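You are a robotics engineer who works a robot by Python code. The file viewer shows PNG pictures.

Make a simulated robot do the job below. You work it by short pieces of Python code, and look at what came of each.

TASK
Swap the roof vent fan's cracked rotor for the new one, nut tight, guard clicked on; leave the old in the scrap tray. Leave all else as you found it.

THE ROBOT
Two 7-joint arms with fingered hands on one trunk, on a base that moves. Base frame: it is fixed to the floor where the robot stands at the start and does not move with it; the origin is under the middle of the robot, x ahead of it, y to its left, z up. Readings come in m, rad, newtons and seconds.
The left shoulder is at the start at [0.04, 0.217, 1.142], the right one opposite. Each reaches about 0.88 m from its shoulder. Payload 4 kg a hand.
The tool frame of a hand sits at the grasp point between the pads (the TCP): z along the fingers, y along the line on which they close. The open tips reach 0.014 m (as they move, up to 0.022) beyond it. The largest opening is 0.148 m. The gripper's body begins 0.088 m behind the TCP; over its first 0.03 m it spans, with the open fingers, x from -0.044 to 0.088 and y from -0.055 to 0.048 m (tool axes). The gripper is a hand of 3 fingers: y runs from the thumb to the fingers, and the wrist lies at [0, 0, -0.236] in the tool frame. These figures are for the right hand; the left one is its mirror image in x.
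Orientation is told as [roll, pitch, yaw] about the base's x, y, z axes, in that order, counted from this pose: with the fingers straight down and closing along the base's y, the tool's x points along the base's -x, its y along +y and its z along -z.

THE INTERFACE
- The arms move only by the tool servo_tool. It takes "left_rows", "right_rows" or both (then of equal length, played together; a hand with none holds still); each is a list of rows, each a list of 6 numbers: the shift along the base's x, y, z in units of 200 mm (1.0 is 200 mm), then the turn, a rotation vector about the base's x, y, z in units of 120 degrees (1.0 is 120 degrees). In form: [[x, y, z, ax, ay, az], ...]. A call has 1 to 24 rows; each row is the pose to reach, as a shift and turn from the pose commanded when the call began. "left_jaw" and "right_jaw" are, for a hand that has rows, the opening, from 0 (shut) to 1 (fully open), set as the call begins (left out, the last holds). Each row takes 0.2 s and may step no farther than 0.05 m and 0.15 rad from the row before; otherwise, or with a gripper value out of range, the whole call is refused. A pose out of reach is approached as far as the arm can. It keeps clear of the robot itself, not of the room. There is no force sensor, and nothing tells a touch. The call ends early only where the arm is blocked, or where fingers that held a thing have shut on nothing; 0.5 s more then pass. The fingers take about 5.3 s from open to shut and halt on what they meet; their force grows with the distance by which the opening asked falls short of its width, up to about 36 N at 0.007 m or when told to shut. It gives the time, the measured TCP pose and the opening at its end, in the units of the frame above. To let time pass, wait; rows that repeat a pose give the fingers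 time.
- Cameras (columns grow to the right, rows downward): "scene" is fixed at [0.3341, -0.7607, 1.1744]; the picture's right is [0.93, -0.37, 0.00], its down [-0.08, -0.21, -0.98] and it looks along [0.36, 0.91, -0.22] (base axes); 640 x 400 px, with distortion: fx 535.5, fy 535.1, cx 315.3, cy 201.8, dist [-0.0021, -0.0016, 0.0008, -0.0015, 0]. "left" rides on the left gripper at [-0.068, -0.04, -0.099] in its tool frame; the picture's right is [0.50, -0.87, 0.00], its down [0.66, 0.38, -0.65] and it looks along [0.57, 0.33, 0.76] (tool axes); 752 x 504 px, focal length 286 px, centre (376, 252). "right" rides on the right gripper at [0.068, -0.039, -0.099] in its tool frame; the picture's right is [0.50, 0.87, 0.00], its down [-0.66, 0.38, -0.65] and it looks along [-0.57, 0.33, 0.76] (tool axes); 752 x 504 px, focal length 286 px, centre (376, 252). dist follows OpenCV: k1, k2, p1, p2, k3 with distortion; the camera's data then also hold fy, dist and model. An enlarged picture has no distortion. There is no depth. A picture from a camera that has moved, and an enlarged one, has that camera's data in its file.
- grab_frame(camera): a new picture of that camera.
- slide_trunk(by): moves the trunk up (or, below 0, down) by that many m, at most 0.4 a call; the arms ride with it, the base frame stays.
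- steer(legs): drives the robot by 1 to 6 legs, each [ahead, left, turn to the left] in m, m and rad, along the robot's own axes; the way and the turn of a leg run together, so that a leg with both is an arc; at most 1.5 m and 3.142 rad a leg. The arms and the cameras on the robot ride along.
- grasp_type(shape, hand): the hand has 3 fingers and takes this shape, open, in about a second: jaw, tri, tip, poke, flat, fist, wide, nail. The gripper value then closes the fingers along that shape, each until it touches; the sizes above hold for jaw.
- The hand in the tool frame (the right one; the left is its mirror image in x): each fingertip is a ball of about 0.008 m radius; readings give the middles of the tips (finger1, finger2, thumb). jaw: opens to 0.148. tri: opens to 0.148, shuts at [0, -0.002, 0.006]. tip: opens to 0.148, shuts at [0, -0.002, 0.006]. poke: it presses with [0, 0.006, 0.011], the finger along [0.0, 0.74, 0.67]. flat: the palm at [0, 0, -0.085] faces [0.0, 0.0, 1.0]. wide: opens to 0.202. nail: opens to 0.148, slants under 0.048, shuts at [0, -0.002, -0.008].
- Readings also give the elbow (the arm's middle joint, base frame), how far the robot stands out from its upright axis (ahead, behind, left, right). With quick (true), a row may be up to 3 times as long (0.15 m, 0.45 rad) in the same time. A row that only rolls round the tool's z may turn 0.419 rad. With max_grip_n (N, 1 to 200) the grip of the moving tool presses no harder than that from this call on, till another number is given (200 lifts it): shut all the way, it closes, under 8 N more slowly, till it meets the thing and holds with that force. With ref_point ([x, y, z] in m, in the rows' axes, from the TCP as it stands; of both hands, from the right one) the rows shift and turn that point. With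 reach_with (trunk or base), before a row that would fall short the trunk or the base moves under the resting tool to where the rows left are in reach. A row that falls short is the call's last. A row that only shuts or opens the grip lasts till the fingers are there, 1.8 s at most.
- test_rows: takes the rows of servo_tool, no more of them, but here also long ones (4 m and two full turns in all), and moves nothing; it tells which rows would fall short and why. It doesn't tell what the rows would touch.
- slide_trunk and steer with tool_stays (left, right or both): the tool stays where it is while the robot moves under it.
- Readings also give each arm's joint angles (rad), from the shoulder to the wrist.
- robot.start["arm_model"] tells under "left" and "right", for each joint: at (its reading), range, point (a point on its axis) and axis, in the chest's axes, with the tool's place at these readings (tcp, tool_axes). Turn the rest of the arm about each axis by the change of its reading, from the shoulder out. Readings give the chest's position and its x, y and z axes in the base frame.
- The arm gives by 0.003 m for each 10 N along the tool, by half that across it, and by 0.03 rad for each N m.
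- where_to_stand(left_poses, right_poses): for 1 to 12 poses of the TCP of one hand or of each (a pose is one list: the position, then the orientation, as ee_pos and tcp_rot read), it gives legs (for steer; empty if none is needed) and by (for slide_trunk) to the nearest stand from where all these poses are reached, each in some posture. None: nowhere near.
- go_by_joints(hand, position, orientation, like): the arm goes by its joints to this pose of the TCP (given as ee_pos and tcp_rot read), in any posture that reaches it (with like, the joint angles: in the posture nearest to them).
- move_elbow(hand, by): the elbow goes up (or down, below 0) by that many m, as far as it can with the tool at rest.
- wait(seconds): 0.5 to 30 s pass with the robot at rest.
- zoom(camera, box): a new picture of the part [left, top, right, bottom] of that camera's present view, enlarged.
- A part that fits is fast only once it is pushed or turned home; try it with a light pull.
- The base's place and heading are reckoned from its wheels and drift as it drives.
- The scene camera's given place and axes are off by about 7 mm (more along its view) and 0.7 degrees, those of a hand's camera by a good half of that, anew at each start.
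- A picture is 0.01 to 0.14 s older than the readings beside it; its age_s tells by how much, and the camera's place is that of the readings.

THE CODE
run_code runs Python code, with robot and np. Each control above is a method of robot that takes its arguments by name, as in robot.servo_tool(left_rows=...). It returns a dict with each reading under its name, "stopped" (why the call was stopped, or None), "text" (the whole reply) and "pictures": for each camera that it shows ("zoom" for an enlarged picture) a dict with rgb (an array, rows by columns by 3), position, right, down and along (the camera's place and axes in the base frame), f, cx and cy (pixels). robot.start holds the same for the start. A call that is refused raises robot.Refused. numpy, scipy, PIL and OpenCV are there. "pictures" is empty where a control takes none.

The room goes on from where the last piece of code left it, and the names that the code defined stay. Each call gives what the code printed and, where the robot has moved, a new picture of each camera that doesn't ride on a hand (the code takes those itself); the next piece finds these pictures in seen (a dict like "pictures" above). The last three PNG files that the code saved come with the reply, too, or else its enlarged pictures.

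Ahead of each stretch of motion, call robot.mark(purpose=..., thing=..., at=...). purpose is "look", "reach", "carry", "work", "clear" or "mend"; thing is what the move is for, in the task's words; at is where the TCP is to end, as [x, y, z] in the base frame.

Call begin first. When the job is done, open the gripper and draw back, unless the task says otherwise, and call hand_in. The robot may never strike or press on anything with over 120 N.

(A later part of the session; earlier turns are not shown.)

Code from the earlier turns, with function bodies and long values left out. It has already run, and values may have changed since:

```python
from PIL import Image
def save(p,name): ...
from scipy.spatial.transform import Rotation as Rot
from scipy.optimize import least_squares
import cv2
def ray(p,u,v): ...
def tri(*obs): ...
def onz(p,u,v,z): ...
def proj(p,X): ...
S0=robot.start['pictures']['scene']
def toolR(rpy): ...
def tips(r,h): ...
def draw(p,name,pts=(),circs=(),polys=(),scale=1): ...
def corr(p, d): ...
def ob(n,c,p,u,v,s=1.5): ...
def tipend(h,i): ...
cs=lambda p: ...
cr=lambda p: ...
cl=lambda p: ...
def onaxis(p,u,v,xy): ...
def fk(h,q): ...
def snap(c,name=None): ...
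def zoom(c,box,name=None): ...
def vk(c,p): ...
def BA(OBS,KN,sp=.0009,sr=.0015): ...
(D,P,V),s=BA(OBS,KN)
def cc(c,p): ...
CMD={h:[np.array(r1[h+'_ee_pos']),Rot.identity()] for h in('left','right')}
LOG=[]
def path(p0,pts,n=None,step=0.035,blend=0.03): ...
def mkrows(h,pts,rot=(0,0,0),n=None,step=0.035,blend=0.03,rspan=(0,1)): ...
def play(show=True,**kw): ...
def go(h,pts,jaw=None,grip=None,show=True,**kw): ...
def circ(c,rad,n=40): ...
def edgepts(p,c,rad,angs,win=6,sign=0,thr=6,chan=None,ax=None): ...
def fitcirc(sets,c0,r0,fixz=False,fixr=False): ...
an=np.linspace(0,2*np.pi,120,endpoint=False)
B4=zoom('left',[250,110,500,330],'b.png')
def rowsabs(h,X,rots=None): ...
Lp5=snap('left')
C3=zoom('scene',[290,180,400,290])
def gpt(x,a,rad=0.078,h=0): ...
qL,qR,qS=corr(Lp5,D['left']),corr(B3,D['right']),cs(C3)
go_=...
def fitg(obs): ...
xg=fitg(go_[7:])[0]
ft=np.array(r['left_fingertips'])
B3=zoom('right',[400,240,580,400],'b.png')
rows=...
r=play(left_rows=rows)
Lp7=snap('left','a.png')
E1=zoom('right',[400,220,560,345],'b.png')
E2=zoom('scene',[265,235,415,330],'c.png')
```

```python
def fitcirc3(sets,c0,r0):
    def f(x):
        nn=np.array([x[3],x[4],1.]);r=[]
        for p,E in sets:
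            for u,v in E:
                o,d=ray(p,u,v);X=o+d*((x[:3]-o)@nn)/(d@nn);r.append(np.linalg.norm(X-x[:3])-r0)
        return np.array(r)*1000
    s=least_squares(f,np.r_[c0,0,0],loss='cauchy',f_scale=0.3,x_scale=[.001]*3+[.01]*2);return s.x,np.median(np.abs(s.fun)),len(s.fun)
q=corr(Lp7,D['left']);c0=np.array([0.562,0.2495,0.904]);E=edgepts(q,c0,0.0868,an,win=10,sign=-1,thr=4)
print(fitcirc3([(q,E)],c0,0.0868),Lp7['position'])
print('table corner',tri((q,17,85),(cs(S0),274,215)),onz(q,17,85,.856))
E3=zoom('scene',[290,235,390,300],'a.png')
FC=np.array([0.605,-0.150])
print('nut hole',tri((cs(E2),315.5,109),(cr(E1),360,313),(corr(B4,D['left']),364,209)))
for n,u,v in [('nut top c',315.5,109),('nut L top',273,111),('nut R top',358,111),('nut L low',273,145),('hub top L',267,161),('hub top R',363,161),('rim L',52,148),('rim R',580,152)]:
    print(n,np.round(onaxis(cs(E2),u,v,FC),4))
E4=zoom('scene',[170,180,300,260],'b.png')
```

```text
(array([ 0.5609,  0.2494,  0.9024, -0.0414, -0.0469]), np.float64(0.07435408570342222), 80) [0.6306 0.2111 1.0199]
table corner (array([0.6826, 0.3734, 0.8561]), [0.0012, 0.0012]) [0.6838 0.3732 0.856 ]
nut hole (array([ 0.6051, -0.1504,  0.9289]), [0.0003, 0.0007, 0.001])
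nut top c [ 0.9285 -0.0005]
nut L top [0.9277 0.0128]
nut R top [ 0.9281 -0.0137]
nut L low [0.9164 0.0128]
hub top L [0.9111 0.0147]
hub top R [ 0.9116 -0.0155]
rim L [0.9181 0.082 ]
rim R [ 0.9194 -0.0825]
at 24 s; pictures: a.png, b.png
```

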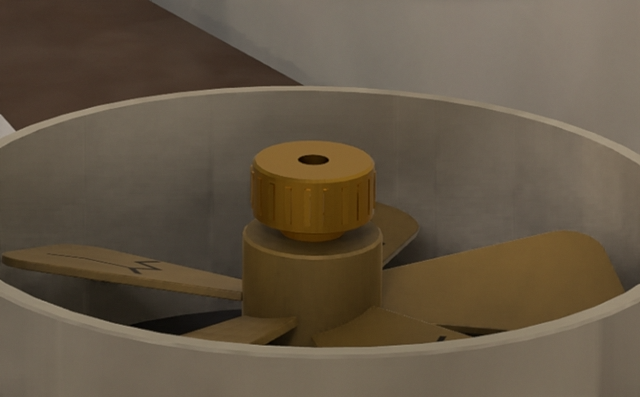

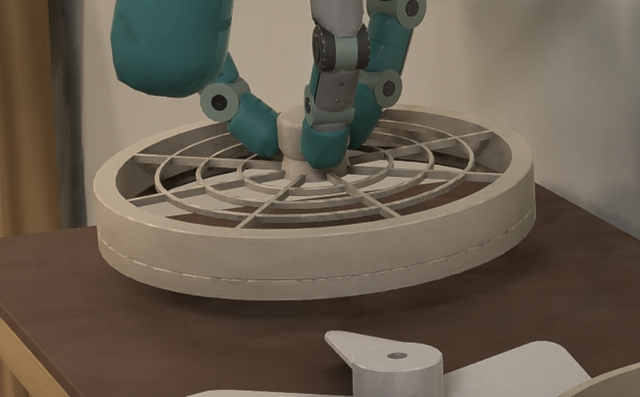

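```python
r=go('left',[[0.563,0.249,0.898]],rot=(-0.047,0.041,0),n=5)
robot.mark(purpose='clear',thing='guard',at=[0.563,0.249,0.95])
r=play(left_rows=[[0]*6],left_jaw=0.058/0.148)
ft=np.array(r['left_fingertips'])
if np.hypot(ft[:,0],ft[:,1]).min()>0.033:
    r=go('left',[[0.563,0.249,0.95]],rot=CMD['left'][1].inv().as_rotvec(),n=5)
r8=r
Lp8=snap('left','a.png');E4=zoom('scene',[170,180,300,260],'b.png')
rows=mkrows('right',[[0.605,-0.1503,1.03],[0.605,-0.1503,0.96]],n=16,blend=.05)
print(robot.test_rows(right_rows=rows)['text'])
for a in (-1.5,-1.0,-0.5,5,5.5,6):
    print(a,robot.test_rows(right_rows=[rows[7],rows[-1],rows[-1][:5]+[a/2/np.radians(120)],rows[-1][:5]+[a/np.radians(120)]])['text'])
```

```text
left t 25.8 cmd [0.563 0.249 0.898] err mm [-0.6  0.1  2.8] rot [-0.049, 0.035, 0.001] rerr [-0.002 -0.006  0.002] w 0.0275 
   q [1.731, 1.11, -1.798, 1.89, -2.014, 1.759, -1.347] tips [[-0.0164, 0.0093, 0.0051], [0.0145, 0.0087, 0.0053], [0.0005, -0.0192, 0.0044]] chest [0.1242, -0.0992, 1.1409]
left t 27.5 cmd [0.563 0.249 0.898] err mm [-1.2 -1.   3.4] rot [-0.044, 0.039, 0.003] rerr [ 0.003 -0.002  0.004] w 0.0605 
   q [1.731, 1.105, -1.799, 1.89, -2.018, 1.761, -1.342] tips [[-0.0361, 0.0215, 0.0047], [0.0319, 0.0188, 0.006], [-0.0004, -0.036, 0.0063]] chest [0.123, -0.0993, 1.1408]
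left t 29.1 cmd [0.563 0.249 0.95 ] err mm [ 0.9 -0.4  1.3] rot [-0.005, 0.001, 0.003] rerr [-0.005  0.001  0.003] w 0.0586 
   q [1.852, 1.107, -1.789, 1.929, -2.046, 1.885, -1.361] tips [[-0.0317, 0.0178, 0.0062], [0.0319, 0.0188, 0.006], [0.0, -0.0371, 0.0062]] chest [0.1238, -0.0995, 1.1412]
every row is in reach
right fingertips at the last pose, as now bent (base frame): [[0.534, -0.108, 0.956], [0.676, -0.108, 0.955], [0.604, -0.231, 0.955]]
-1.5 right hand would fall short: row 4 (row 4: joint 5, 7 at its end (1 is at the shoulder); short by 0.001 m and 0.262 rad; another posture of the arm reaches the last pose; with reach_with the robot looks for a place from which the rows are in reach)
right fingertips at the last pose, as now bent (base frame): [[0.64, -0.076, 0.956], [0.65, -0.217, 0.955], [0.523, -0.155, 0.955]]
-1.0 every row is in reach
right fingertips at the last pose, as now bent (base frame): [[0.601, -0.067, 0.956], [0.677, -0.187, 0.955], [0.535, -0.194, 0.955]]
-0.5 every row is in reach
right fingertips at the last pose, as now bent (base frame): [[0.562, -0.079, 0.956], [0.686, -0.147, 0.955], [0.565, -0.221, 0.955]]
5 every row is in reach
right fingertips at the last pose, as now bent (base frame): [[0.624, -0.07, 0.956], [0.664, -0.206, 0.955], [0.526, -0.173, 0.955]]
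5.5 right hand would fall short: row 4 (row 4: joint 7 at its end (1 is at the shoulder); short by 0.001 m and 0.105 rad; another posture of the arm reaches the last pose; with reach_with the robot looks for a place from which the rows are in reach)
right fingertips at the last pose, as now bent (base frame): [[0.583, -0.07, 0.956], [0.684, -0.17, 0.955], [0.547, -0.207, 0.955]]
6 right hand would fall short: row 4 (row 4: joint 7 at its end (1 is at the shoulder); short by 0.002 m and 0.611 rad; another posture of the arm reaches the last pose; with reach_with the robot looks for a place from which the rows are in reach)
right fingertips at the last pose, as now bent (base frame): [[0.548, -0.09, 0.956], [0.684, -0.13, 0.955], [0.582, -0.228, 0.955]]
at 29 s; pictures: scene, a.png, b.png
```

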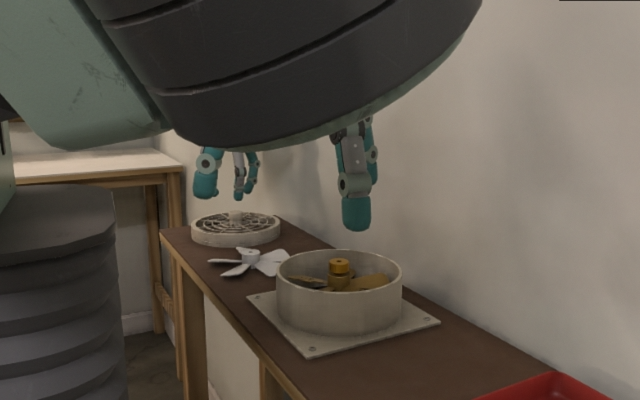

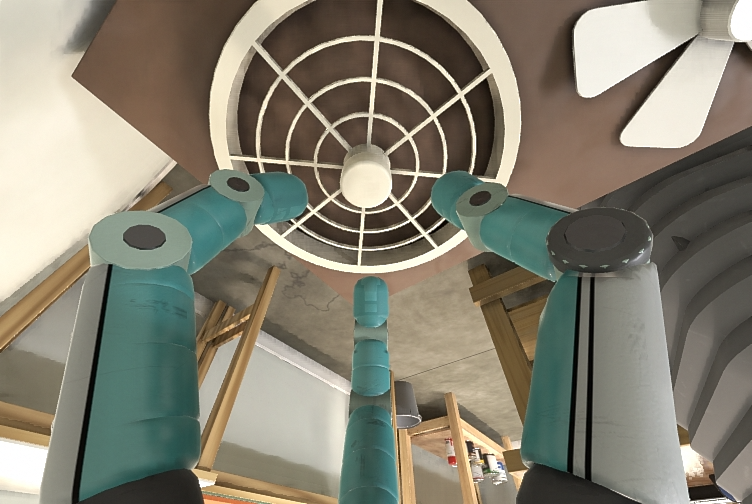

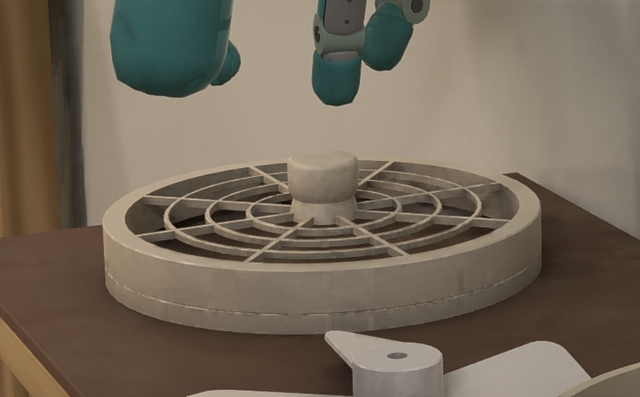

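```python
robot.mark(purpose='reach',thing='nut',at=[0.605,-0.150,0.930])
r=go('right',[[0.605,-0.1503,1.03],[0.605,-0.1503,0.96]],rot=(0,0,-0.5),jaw=0.058,n=17,blend=.05)
print(r['text'])
r9=r
Rp9=snap('right','a.png');F1=zoom('right',[290,110,480,310],'b.png');F2=zoom('scene',[280,190,400,290],'c.png');print(Rp9['position'])
```

```text
right t 33.7 cmd [ 0.605  -0.1503  0.96  ] err mm [-0.4  0.8  2.5] rot [-0.001, 0.001, -0.503] rerr [-0.     0.001 -0.003] w 0.0571 
   q [1.503, 0.326, -1.285, 1.702, -2.463, 2.328, 2.573] tips [[0.0319, 0.0181, 0.0058], [-0.0323, 0.017, 0.0056], [-0.0001, -0.0368, 0.0057]] chest [0.1243, -0.0974, 1.1414]
time: 33.7
left_ee_pos: [0.5625, 0.2479, 0.9516]
left_tcp_rot: [-0.005, 0.001, 0.003]
left_grip_width: 0.0586
left_shape: jaw
left_fingertips: [[-0.0317, 0.0178, 0.0062], [0.0319, 0.0188, 0.006], [0.0, -0.0371, 0.0062]]
left_joint angles: [1.854, 1.107, -1.789, 1.932, -2.046, 1.887, -1.36]
left_elbow: [0.3448, 0.4308, 1.1887]
right_ee_pos: [0.6046, -0.1495, 0.9625]
right_tcp_rot: [-0.001, 0.001, -0.503]
right_grip_width: 0.0571
right_shape: jaw
right_fingertips: [[0.0319, 0.0181, 0.0058], [-0.0323, 0.017, 0.0056], [-0.0001, -0.0368, 0.0057]]
right_joint angles: [1.503, 0.326, -1.285, 1.702, -2.463, 2.328, 2.573]
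right_elbow: [0.516, -0.4104, 1.1264]
right joints allow a turn about the tool's z of: [0.698, -5.76]
trunk travel left (down, up): [-0.313, 0.193]
robot x, y, heading: [0.1189, -0.0991, -0.002]
stands out: [0.558, 0.276, 0.604, 0.372]
chest position: [0.1243, -0.0974, 1.1414]
chest axes: [[1.0, -0.0008, -0.0045], [0.0007, 1.0, -0.0013], [0.0045, 0.0013, 1.0]]
[ 0.5267 -0.1513  1.0605]
at 34 s; pictures: scene, a.png, b.png, c.png
```

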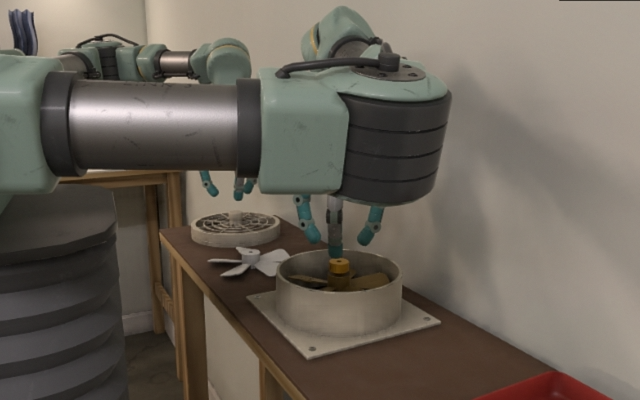

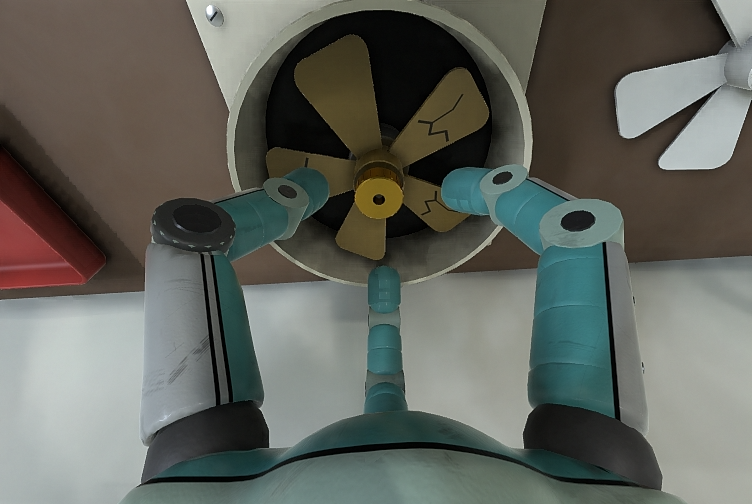

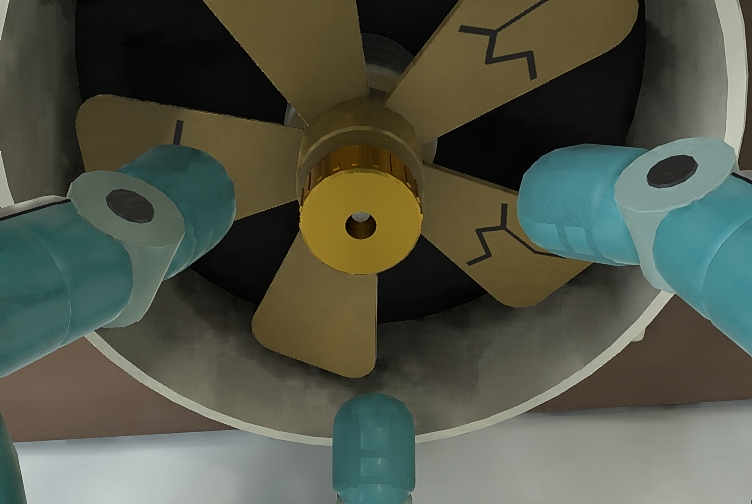

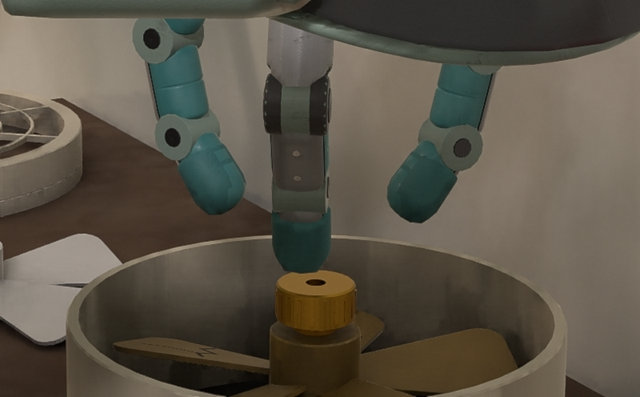

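```python
q=corr(F1,D['right']);print(onz(q,360.5,225.5,0.9287),tri((q,360.5,225.5),(cs(F2),315.5,282.5)))
T=tips(r,'right');ax=np.array([np.array(r['right_ee_pos'])-[0,0,d] for d in (0,0.033,0.06)])
draw(q,'a.png',list(T)+list(ax),[(t,.008) for t in T],scale=1.5)
draw(cs(F2),'b.png',list(T)+list(ax),[(t,.008) for t in T],scale=1.5)
q=corr(Rp9,D['right']);c0=np.array([0.605,-0.1515,0.919]);E=edgepts(q,c0,0.0825,an,win=5,sign=-1,thr=4)
print(fitcirc([(q,E)],c0,0.0825,fixr=True),fitcirc3([(q,E)],c0,0.0825))
```

```text
[ 0.6069 -0.1527  0.9287] (array([ 0.6052, -0.1525,  0.9297]), [0.001, 0.001])
(array([ 0.6072, -0.1524,  0.9174,  0.0825]), np.float64(0.10890473152497943), 56) (array([ 0.6057, -0.1509,  0.9182, -0.0063,  0.0202]), np.float64(0.10977887926362506), 56)
at 34 s; pictures: a.png, b.png
```

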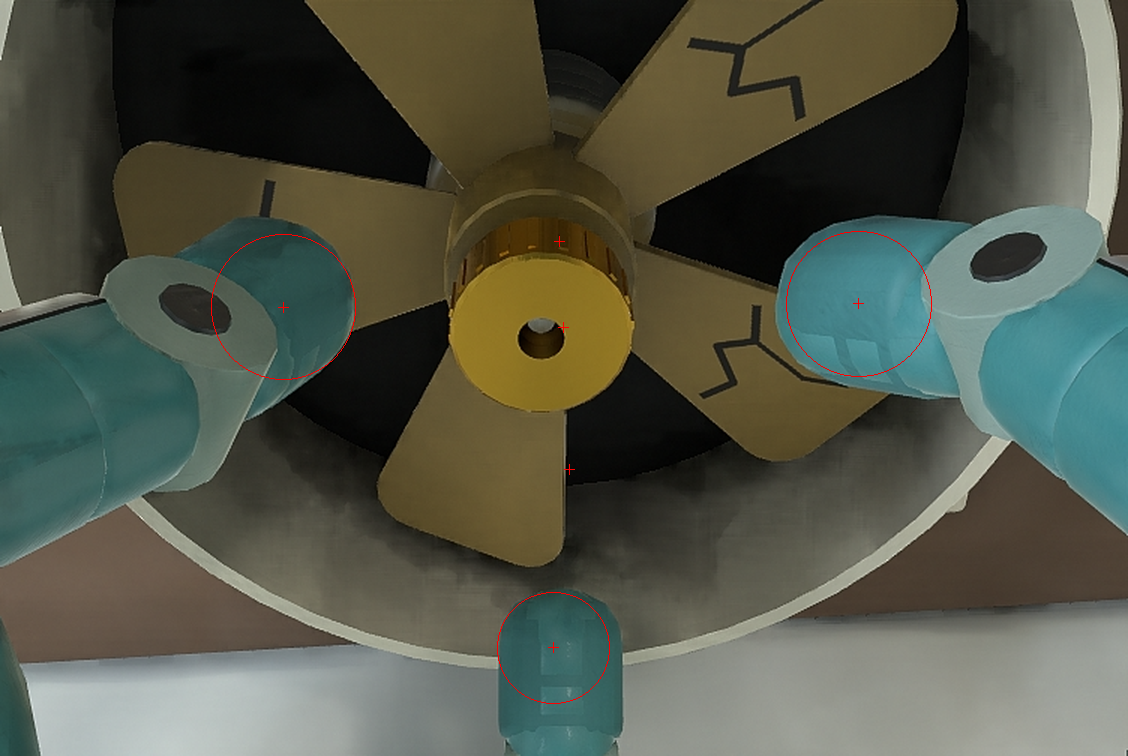

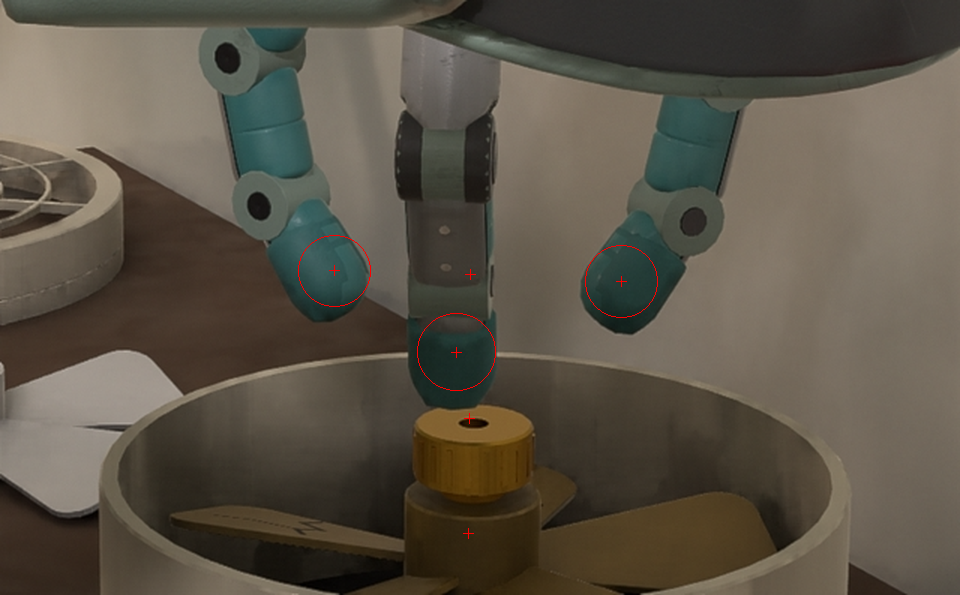

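```python
CMD['right'][0]+=np.array([0,0.0005,0.0015])
def free(r,h,rmin): 
    ft=np.array(r[h+'_fingertips']);return np.hypot(ft[:,0],ft[:,1]).min()>rmin and np.abs(LOG[-1][2]).max()<0.004
r=go('right',[[0.606,-0.1526,0.9305]],n=7)
G0=zoom('right',[290,130,480,330]);G0s=zoom('scene',[290,225,390,300],'c.png')
if free(r,'right',0.034):
    r=play(right_rows=[[0]*6],right_jaw=0.0,max_grip_n=30)
r10=r
Rp10=snap('right');G1=zoom('right',[290,130,480,330],'a.png');G2=zoom('scene',[290,225,390,300],'b.png');print(Rp10['position'])
```

```text
right t 35.5 cmd [ 0.606  -0.1526  0.9305] err mm [-0.3 -0.8  0.9] rot [-0.001, 0.003, -0.503] rerr [ 0.001  0.003 -0.003] w 0.0571 
   q [1.443, 0.34, -1.297, 1.714, -2.491, 2.283, 2.588] tips [[0.0319, 0.0181, 0.0058], [-0.0323, 0.017, 0.0056], [-0.0001, -0.0368, 0.0057]] chest [0.1244, -0.0974, 1.1414]
right t 37.8 cmd [ 0.606  -0.1526  0.9305] err mm [-0.2 -0.7 -0.6] rot [-0.002, 0.004, -0.501] rerr [ 0.     0.004 -0.001] w 0.0208 
   q [1.44, 0.342, -1.299, 1.717, -2.492, 2.283, 2.59] tips [[0.0161, 0.0098, 0.0054], [-0.0147, 0.0089, 0.0053], [0.0001, -0.0159, 0.0053]] chest [0.1252, -0.0975, 1.1419]
[ 0.5276 -0.1546  1.0285]
at 38 s; pictures: scene, c.png, a.png, b.png
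```

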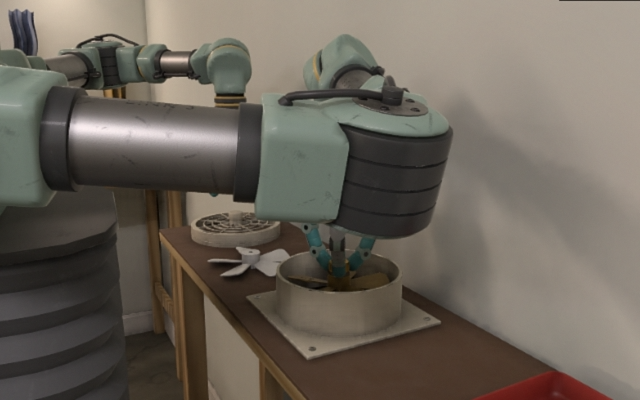

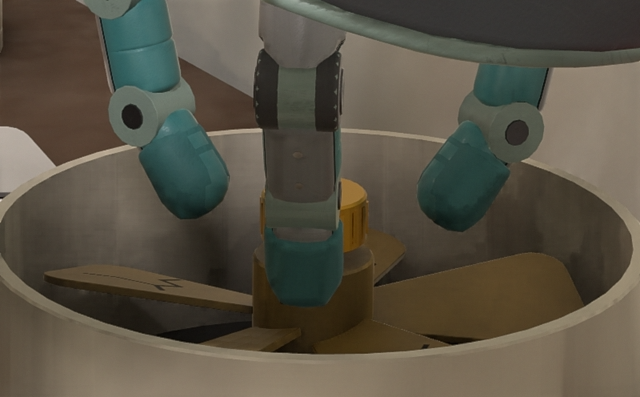

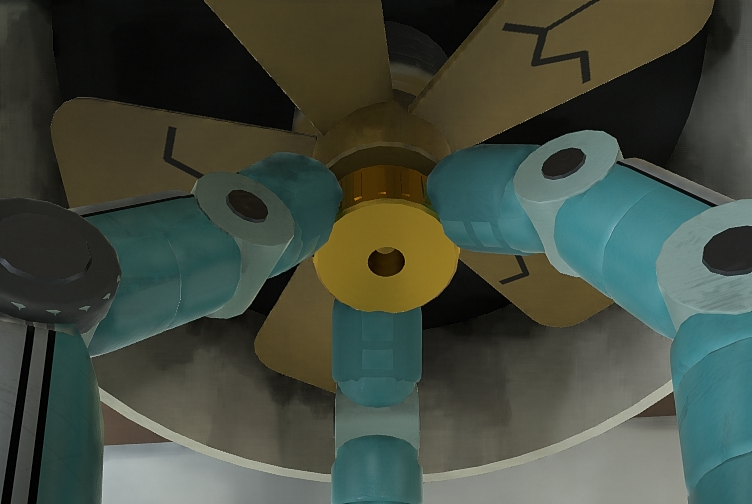

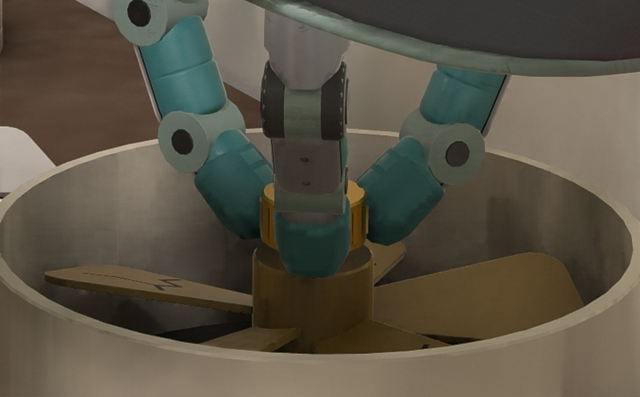

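```python
def turn(h,ang,dz=0,step=0.3,dxy=(0,0),**kw):
    n=int(np.ceil(abs(ang)/step));t=np.arange(1,n+1)/n
    return play(**{h+'_rows':[[float(dxy[0]*k/.2),float(dxy[1]*k/.2),float(dz*k/.2),0,0,float(ang*k/np.radians(120))] for k in t]},**kw)
robot.mark(purpose='work',thing='nut',at=[0.606,-0.153,0.932])
r=turn('right',1.05,0.0003,step=0.14)
Rp11=snap('right');G3=zoom('right',[290,130,480,330],'a.png');G4=zoom('scene',[290,235,390,300],'b.png');r11=r;print(Rp11['position'])
```

```text
right t 40.1 cmd [ 0.606  -0.1526  0.9308] err mm [12.7  2.4 -1.3] rot [-0.006, -0.015, 0.553] rerr [ 0.003 -0.016  0.003] w 0.0144 
   q [1.538, 0.356, -1.436, 1.709, -2.316, 2.08, 1.658] tips [[0.0073, -0.0146, -0.0039], [-0.0013, 0.0175, 0.0024], [0.0004, -0.0069, 0.002]] chest [0.1303, -0.0972, 1.1416]
[ 0.5793 -0.2196  1.0267]
at 40 s; pictures: scene, a.png, b.png
```

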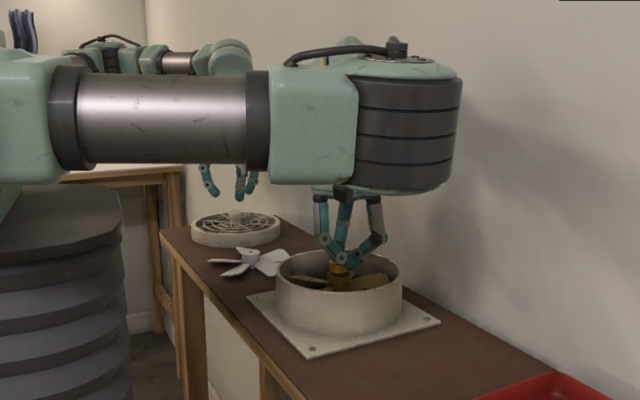

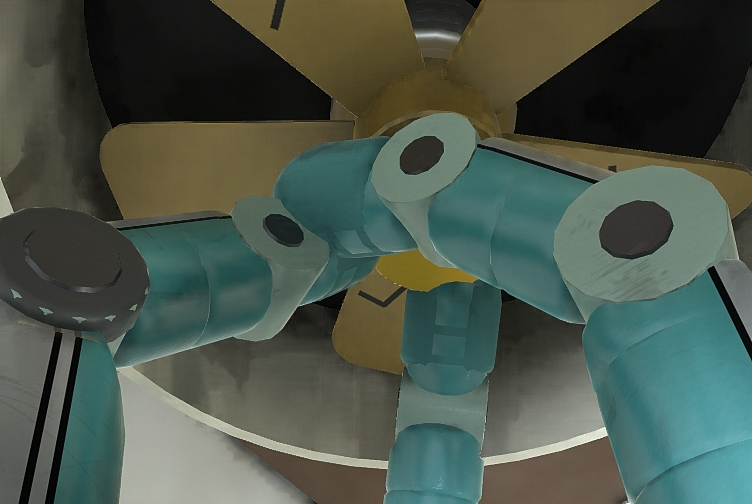

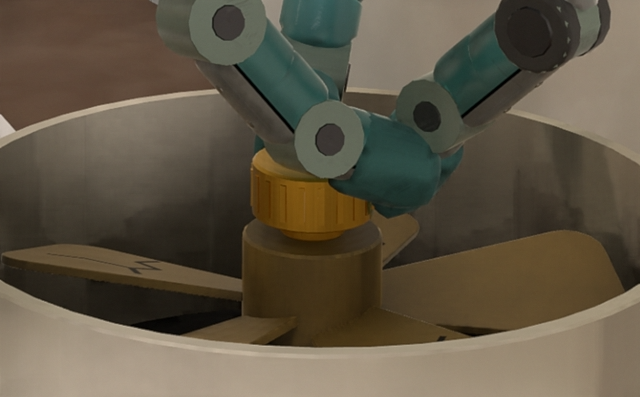

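```python
print(r['text'])
def crop(p,b,s=4): return Image.fromarray(np.asarray(p['rgb']).astype('uint8')).crop(b).resize(((b[2]-b[0])*s,(b[3]-b[1])*s),Image.BICUBIC)
def side(ims,name,gain=1.0,vert=False):
    a=np.concatenate([np.asarray(i) for i in ims],0 if vert else 1).astype(float)*gain;Image.fromarray(a.clip(0,255).astype('uint8')).save(name)
b=(230,130,400,280)
side([crop(E3,b),crop(G4,b)],'a.png',1.8)
for p in (E3,G4):
    a=np.asarray(p['rgb']).astype(float);print((a[222:248,303:313,0]-a[222:248,303:313,2]).mean(1).round(0))
    print((a[215:235,268:274,0]-a[215:235,268:274,2]).mean(1).round(0))
save(Rp11,'b.png')
```

```text
time: 40.1
left_ee_pos: [0.5645, 0.2504, 0.95]
left_tcp_rot: [-0.005, 0.002, 0.005]
left_grip_width: 0.0586
left_shape: jaw
left_fingertips: [[-0.0317, 0.0178, 0.0062], [0.0319, 0.0188, 0.006], [0.0, -0.0371, 0.0062]]
left_joint angles: [1.857, 1.114, -1.789, 1.946, -2.047, 1.888, -1.353]
left_elbow: [0.3429, 0.4326, 1.1918]
right_ee_pos: [0.6187, -0.1502, 0.9295]
right_tcp_rot: [-0.006, -0.015, 0.553]
right_grip_width: 0.0144
right_shape: jaw
right_fingertips: [[0.0073, -0.0146, -0.0039], [-0.0013, 0.0175, 0.0024], [0.0004, -0.0069, 0.002]]
right_joint angles: [1.538, 0.356, -1.436, 1.709, -2.316, 2.08, 1.658]
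right_elbow: [0.5104, -0.4155, 1.1319]
right joints allow a turn about the tool's z of: [1.745, -4.887]
trunk travel left (down, up): [-0.313, 0.193]
robot x, y, heading: [0.1194, -0.099, -0.002]
stands out: [0.553, 0.276, 0.606, 0.376]
chest position: [0.1303, -0.0972, 1.1416]
chest axes: [[1.0, -0.0002, -0.0094], [0.0002, 1.0, -0.0022], [0.0094, 0.0022, 1.0]]
[85. 84. 84. 84. 83. 82. 82. 81. 80. 79. 77. 73. 72. 72. 73. 73. 72. 71.
 65. 55. 44. 37. 35. 35. 35. 36.]
[68. 67. 68. 67. 67. 67. 66. 66. 66. 66. 63. 57. 46. 34. 26. 23. 23. 24.
 25. 27.]
[ 99. 100.  99.  99.  99.  99.  99.  98.  96.  91.  85.  82.  82.  83.
  82.  82.  80.  72.  59.  45.  38.  35.  35.  36.  37.  37.]
[81. 81. 80. 80. 79. 80. 80. 80. 79. 76. 67. 53. 38. 29. 25. 26. 26. 27.
 26. 26.]
at 40 s; pictures: a.png, b.png
```

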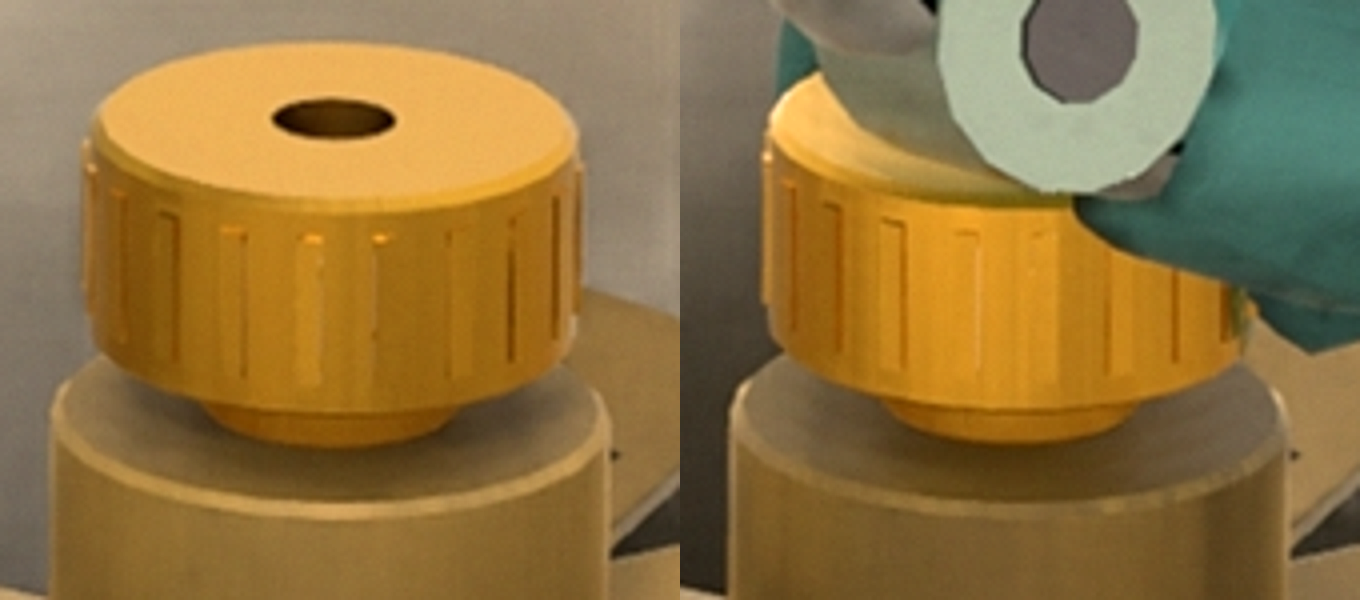

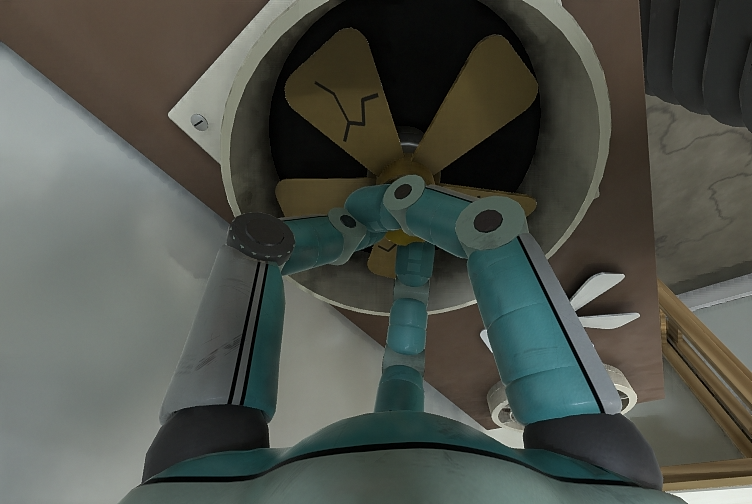

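```python
robot.mark(purpose='mend',thing='nut',at=[0.606,-0.153,0.931])
r=play(right_rows=[[0]*6],right_jaw=0.052/0.148)
Rp12=snap('right');G5=zoom('right',[290,130,480,330],'a.png');G6=zoom('scene',[290,235,390,300],'b.png');r12=r;print(Rp12['position'])
side([crop(E3,b),crop(G6,b)],'c.png',1.8)
```

```text
right t 41.6 cmd [ 0.606  -0.1526  0.9308] err mm [-0.1 -0.3  0.7] rot [0.002, 0.002, 0.55] rerr [ 0.001  0.003 -0.   ] w 0.0516 
   q [1.536, 0.358, -1.436, 1.714, -2.302, 2.093, 1.66] tips [[0.0288, 0.0162, 0.0057], [-0.0289, 0.0173, 0.0054], [-0.0003, -0.0335, 0.0064]] chest [0.1246, -0.0974, 1.1428]
[ 0.5703 -0.2217  1.0289]
at 42 s; pictures: scene, a.png, b.png, c.png
```

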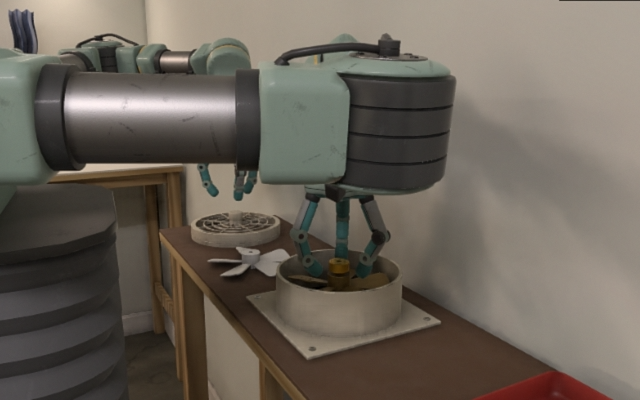

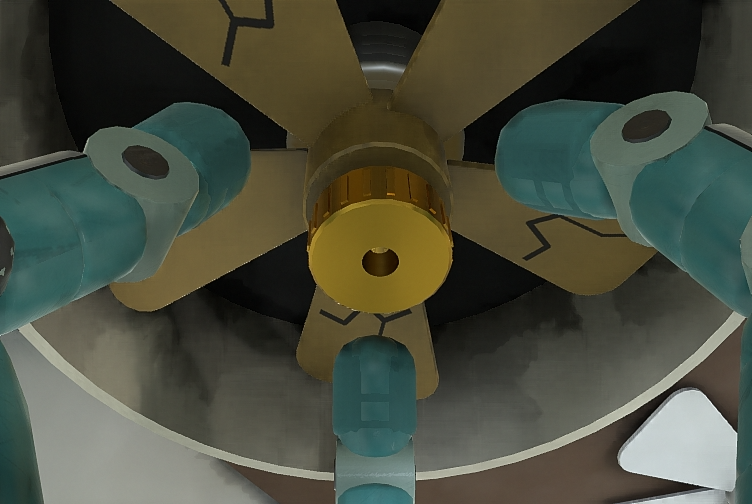

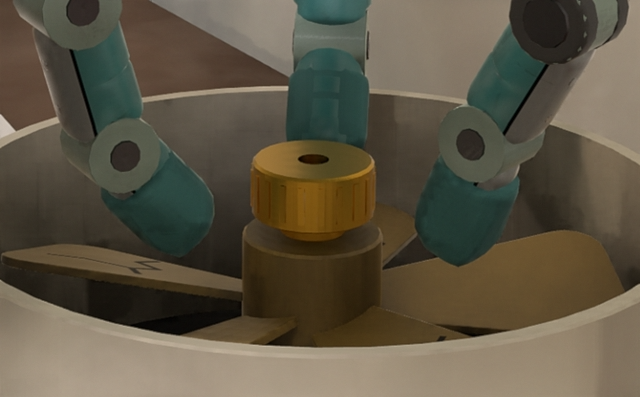

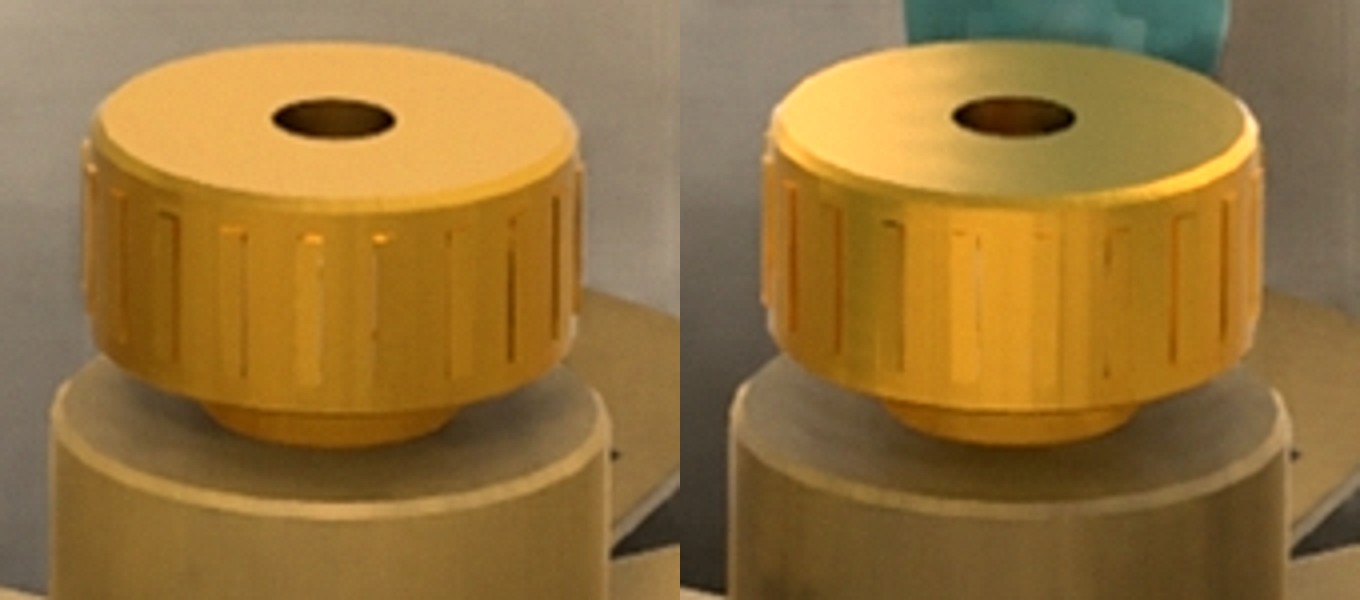

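```python
def holec(p,u,v,w=26,h=14,k=0.75):
    a=np.asarray(p['rgb']).astype(np.float32)[v-h:v+h,u-w:u+w];g=a[...,0]-a[...,2]*0.8
    g=cv2.resize(g,None,fx=8,fy=8,interpolation=cv2.INTER_CUBIC);bg=np.median(np.r_[g[0],g[-1],g[:,0],g[:,-1]])
    m=(g<k*bg).astype('uint8');cs_,_=cv2.findContours(m,cv2.RETR_EXTERNAL,cv2.CHAIN_APPROX_NONE);c=max(cs_,key=cv2.contourArea)
    (x,y),(A,B),_=cv2.fitEllipse(cv2.convexHull(c));return np.array([u-w+(x+.5)/8,v-h+(y+.5)/8,A/8,B/8])
print(holec(E3,313,160,22,9),holec(G6,313,160,22,9))
save(G0,'a.png')
print(holec(G0,385,260,32,28),holec(G1,386,262,32,28),holec(G5,380,262,32,28))
for p,rr in ((G0,LOG[-4][4]),(G5,r12)):
    hc=holec(p,383,261,34,28);q=corr(p,D['right']);print(onz(q,hc[0],hc[1],0.9287),rr['right_ee_pos'],p['position'])
```

```text
[313.4944 159.8964  10.5984  31.6958] [314.5683 159.3631  10.0401  31.7081]
[382.5084 257.7176  29.8479  37.5174] [386.2609 261.9897  29.7159  37.8986] [380.3675 261.8985  29.7865  37.7052]
[ 0.6078 -0.151   0.9287] [0.6057, -0.1534, 0.9314] [ 0.5287 -0.1535  1.0303]
[ 0.6076 -0.152   0.9287] [0.6059, -0.1529, 0.9315] [ 0.5703 -0.2217  1.0289]
at 42 s; pictures: a.png
```

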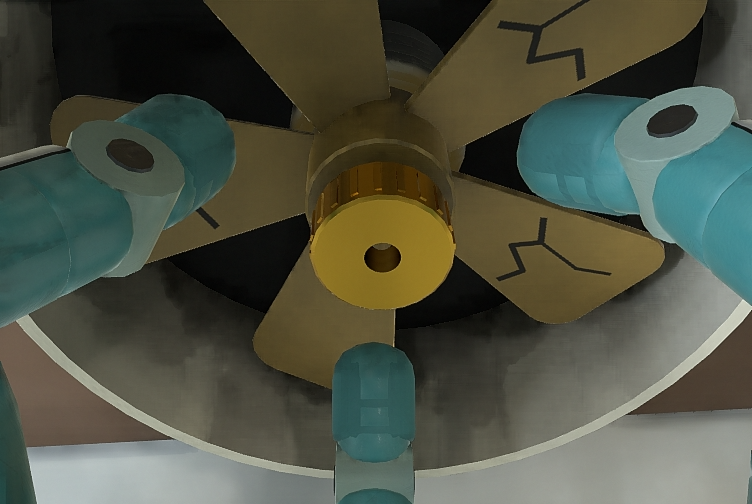

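```python
def fing(r,h):
    ft=np.array(r[h+'_fingertips'])*([-1,1,1] if h=='left' else 1);out=[]
    for t,a in zip(ft,np.radians([30,150,-90])):
        out.append([t[0]*np.cos(a)+t[1]*np.sin(a),-t[0]*np.sin(a)+t[1]*np.cos(a),t[2]])
    return (np.array(out)*1000).round(1).tolist()
robot.mark(purpose='work',thing='nut',at=[0.606,-0.151,0.932])
r=play(right_rows=rowsabs('right',[[0.6056,-0.1514,0.931]]*7),right_jaw=0.0,max_grip_n=15);print(fing(r,'right'))
H0=zoom('right',[290,130,480,330],'a.png');H0s=zoom('scene',[290,235,390,300])
r=turn('right',0.4,0,step=0.1);print(fing(r,'right'))
H1=zoom('right',[290,130,480,330],'b.png');H1s=zoom('scene',[290,235,390,300])
b2=(190,100,440,290);side([crop(H0s,b2,3),crop(H1s,b2,3)],'c.png',1.8)
print(holec(H0,383,261,34,28),holec(H1,383,261,34,28),holec(H0s,313,160,22,9),holec(H1s,313,160,22,9))
```

```text
right t 43.6 cmd [ 0.6056 -0.1514  0.931 ] err mm [ 0.1  0.9 -0.5] rot [0.0, 0.002, 0.55] rerr [-0.001  0.002 -0.   ] w 0.0204 
   q [1.536, 0.356, -1.435, 1.717, -2.3, 2.094, 1.663] tips [[0.0147, 0.0092, 0.006], [-0.016, 0.009, 0.0056], [0.0006, -0.0186, 0.0069]] chest [0.1246, -0.0976, 1.1428]
[[17.3, 0.6, 6.0], [18.4, 0.2, 5.6], [18.6, 0.6, 6.9]]
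right t 45.1 cmd [ 0.6056 -0.1514  0.931 ] err mm [ 0.1  0.9 -0.5] rot [0.001, 0.001, 0.95] rerr [-0.     0.001 -0.   ] w 0.0203 
   q [1.578, 0.36, -1.496, 1.717, -2.229, 2.021, 1.306] tips [[0.0149, 0.0079, 0.0064], [-0.016, 0.009, 0.0056], [0.0006, -0.0186, 0.0069]] chest [0.1247, -0.0977, 1.1428]
[[16.9, -0.6, 6.4], [18.4, 0.2, 5.6], [18.6, 0.6, 6.9]]
[373.4772 260.8673  29.4837  37.5183] [373.3204 260.4858  29.305   37.4339] [324.6117 160.1305   6.733   10.0297] [285.0708 160.1654  18.3109  87.0661]
at 45 s; pictures: scene, a.png, b.png, c.png
```

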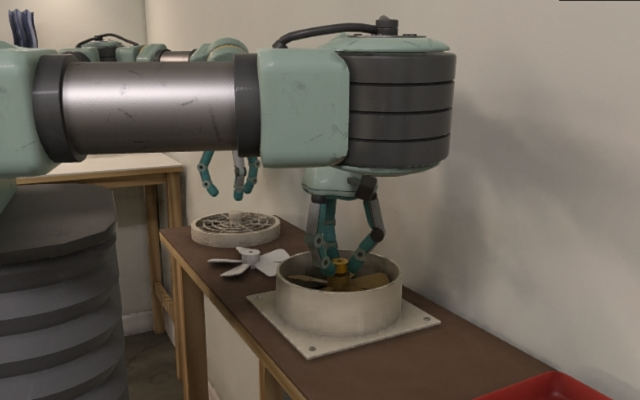

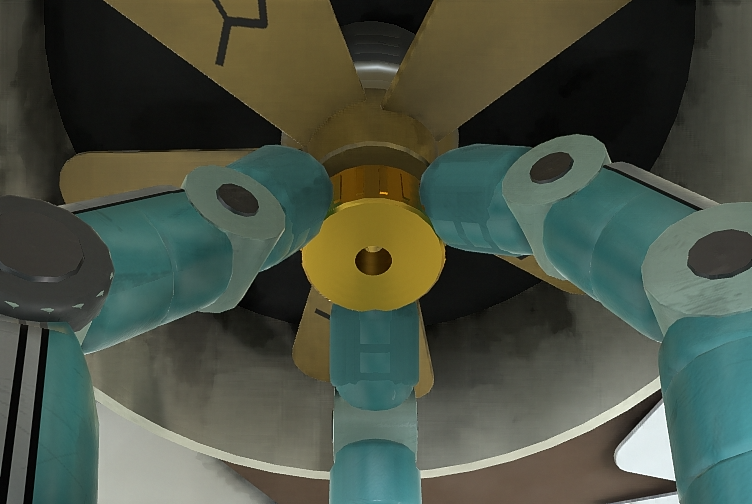

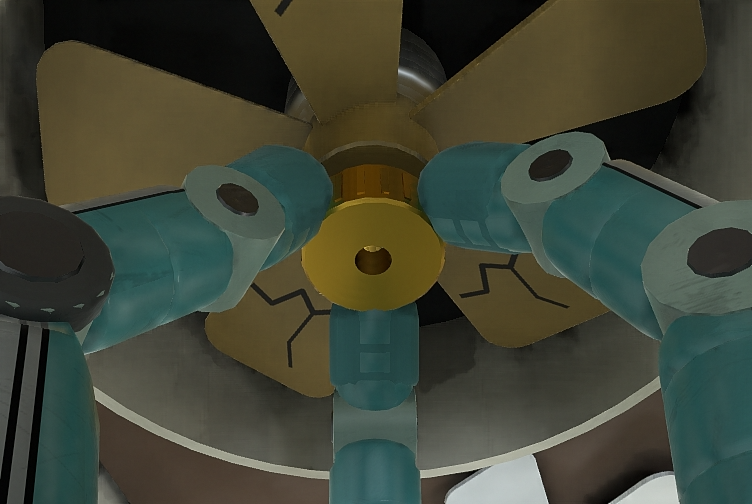

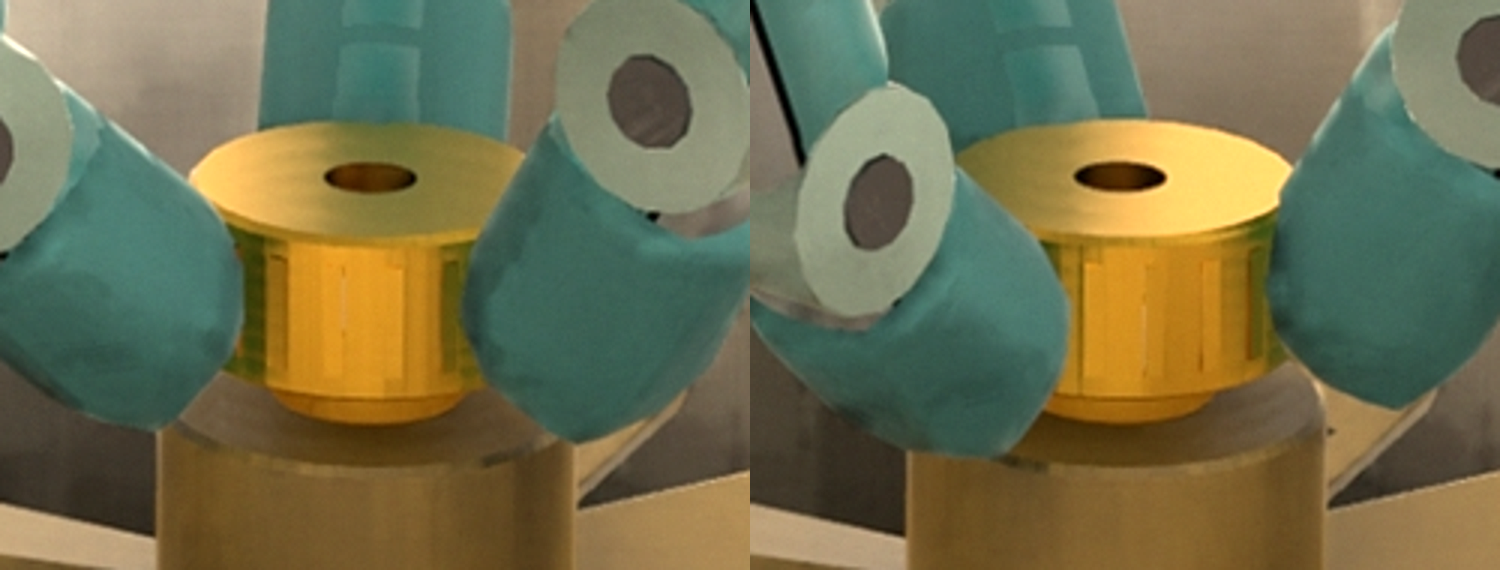

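```python
def chk(tag=None):
    p=zoom('right',[290,130,480,330],tag and tag+'h.png');s=zoom('scene',[290,235,390,300],tag and tag+'s.png')
    try: print('   hole in hand',holec(p,376,261,40,34).round(1))
    except Exception as e: print(e)
    return p,s
def steady(r,h='right',lim=3.5): return (not r['stopped']) and np.abs(np.array(fing(r,h))[:,1]).max()<lim and np.abs(LOG[-1][2]).max()<0.004
print(robot.test_rows(right_rows=[[0,0,0,0,0,k*0.2/np.radians(120)] for k in range(1,21)])['text'])
r=turn('right',1.9,0.0003,step=0.19);print(fing(r,'right'));H2,H2s=chk()
H3,H3s=H2,H2s
if steady(r):
    r=turn('right',1.9,0.0003,step=0.19);print(fing(r,'right'));H3,H3s=chk()
b3=(270,130,480,340)
side([crop(p,b3,2) for p in (H1,H2,H3)],'a.png',1.6);side([crop(p,b2,2) for p in (H1s,H2s,H3s)],'b.png',1.8)
print(r['text'])
```

```text
every row is in reach
right fingertips at the last pose, as now bent (base frame): [[0.609, -0.134, 0.925], [0.618, -0.164, 0.926], [0.588, -0.155, 0.925]]
right t 47.8 cmd [ 0.6056 -0.1514  0.9313] err mm [-0.7  0.2  0.9] rot [0.001, 0.0, 2.849] rerr [-0.001  0.    -0.001] w 0.0193 
   q [1.723, 0.358, -1.705, 1.719, -1.997, 1.77, -0.482] tips [[0.0164, 0.0088, 0.006], [-0.016, 0.009, 0.0056], [0.0006, -0.0186, 0.0069]] chest [0.1258, -0.098, 1.1442]
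[[18.6, -0.6, 6.0], [18.4, 0.2, 5.6], [18.6, 0.6, 6.9]]
   hole in hand [375.5 260.7  29.5  37.6]
right t 50.4 cmd [ 0.6056 -0.1514  0.9316] err mm [0.2 1.3 0.2] rot [0.002, -0.003, -1.536] rerr [-0.003 -0.002 -0.003] w 0.0204 
   q [1.84, 0.332, -1.874, 1.723, -1.82, 1.581, -2.32] tips [[0.0151, 0.0083, 0.0063], [-0.016, 0.0106, 0.005], [0.0003, -0.0173, 0.0055]] chest [0.1257, -0.0978, 1.1442]
[[17.2, -0.4, 6.3], [19.2, -1.2, 5.0], [17.3, 0.3, 5.5]]
   hole in hand [378.2 263.7  29.8  37.4]
time: 50.4
left_ee_pos: [0.5635, 0.2512, 0.9509]
left_tcp_rot: [-0.005, 0.001, 0.003]
left_grip_width: 0.0586
left_shape: jaw
left_fingertips: [[-0.0317, 0.0178, 0.0062], [0.0319, 0.0188, 0.006], [0.0, -0.0371, 0.0062]]
left_joint angles: [1.848, 1.107, -1.791, 1.932, -2.047, 1.881, -1.356]
left_elbow: [0.3432, 0.4323, 1.1899]
right_ee_pos: [0.6058, -0.1501, 0.9318]
right_tcp_rot: [0.002, -0.003, -1.536]
right_grip_width: 0.0204
right_shape: jaw
right_fingertips: [[0.0151, 0.0083, 0.0063], [-0.016, 0.0106, 0.005], [0.0003, -0.0173, 0.0055]]
right_joint angles: [1.84, 0.332, -1.874, 1.723, -1.82, 1.581, -2.32]
right_elbow: [0.5028, -0.4106, 1.2289]
right joints allow a turn about the tool's z of: [5.934, -0.698]
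trunk travel left (down, up): [-0.313, 0.193]
robot x, y, heading: [0.1189, -0.0991, -0.002]
stands out: [0.545, 0.276, 0.604, 0.374]
chest position: [0.1257, -0.0978, 1.1442]
chest axes: [[1.0, -0.0007, -0.0046], [0.0007, 1.0, -0.0015], [0.0046, 0.0015, 1.0]]
at 50 s; pictures: scene, a.png, b.png
```

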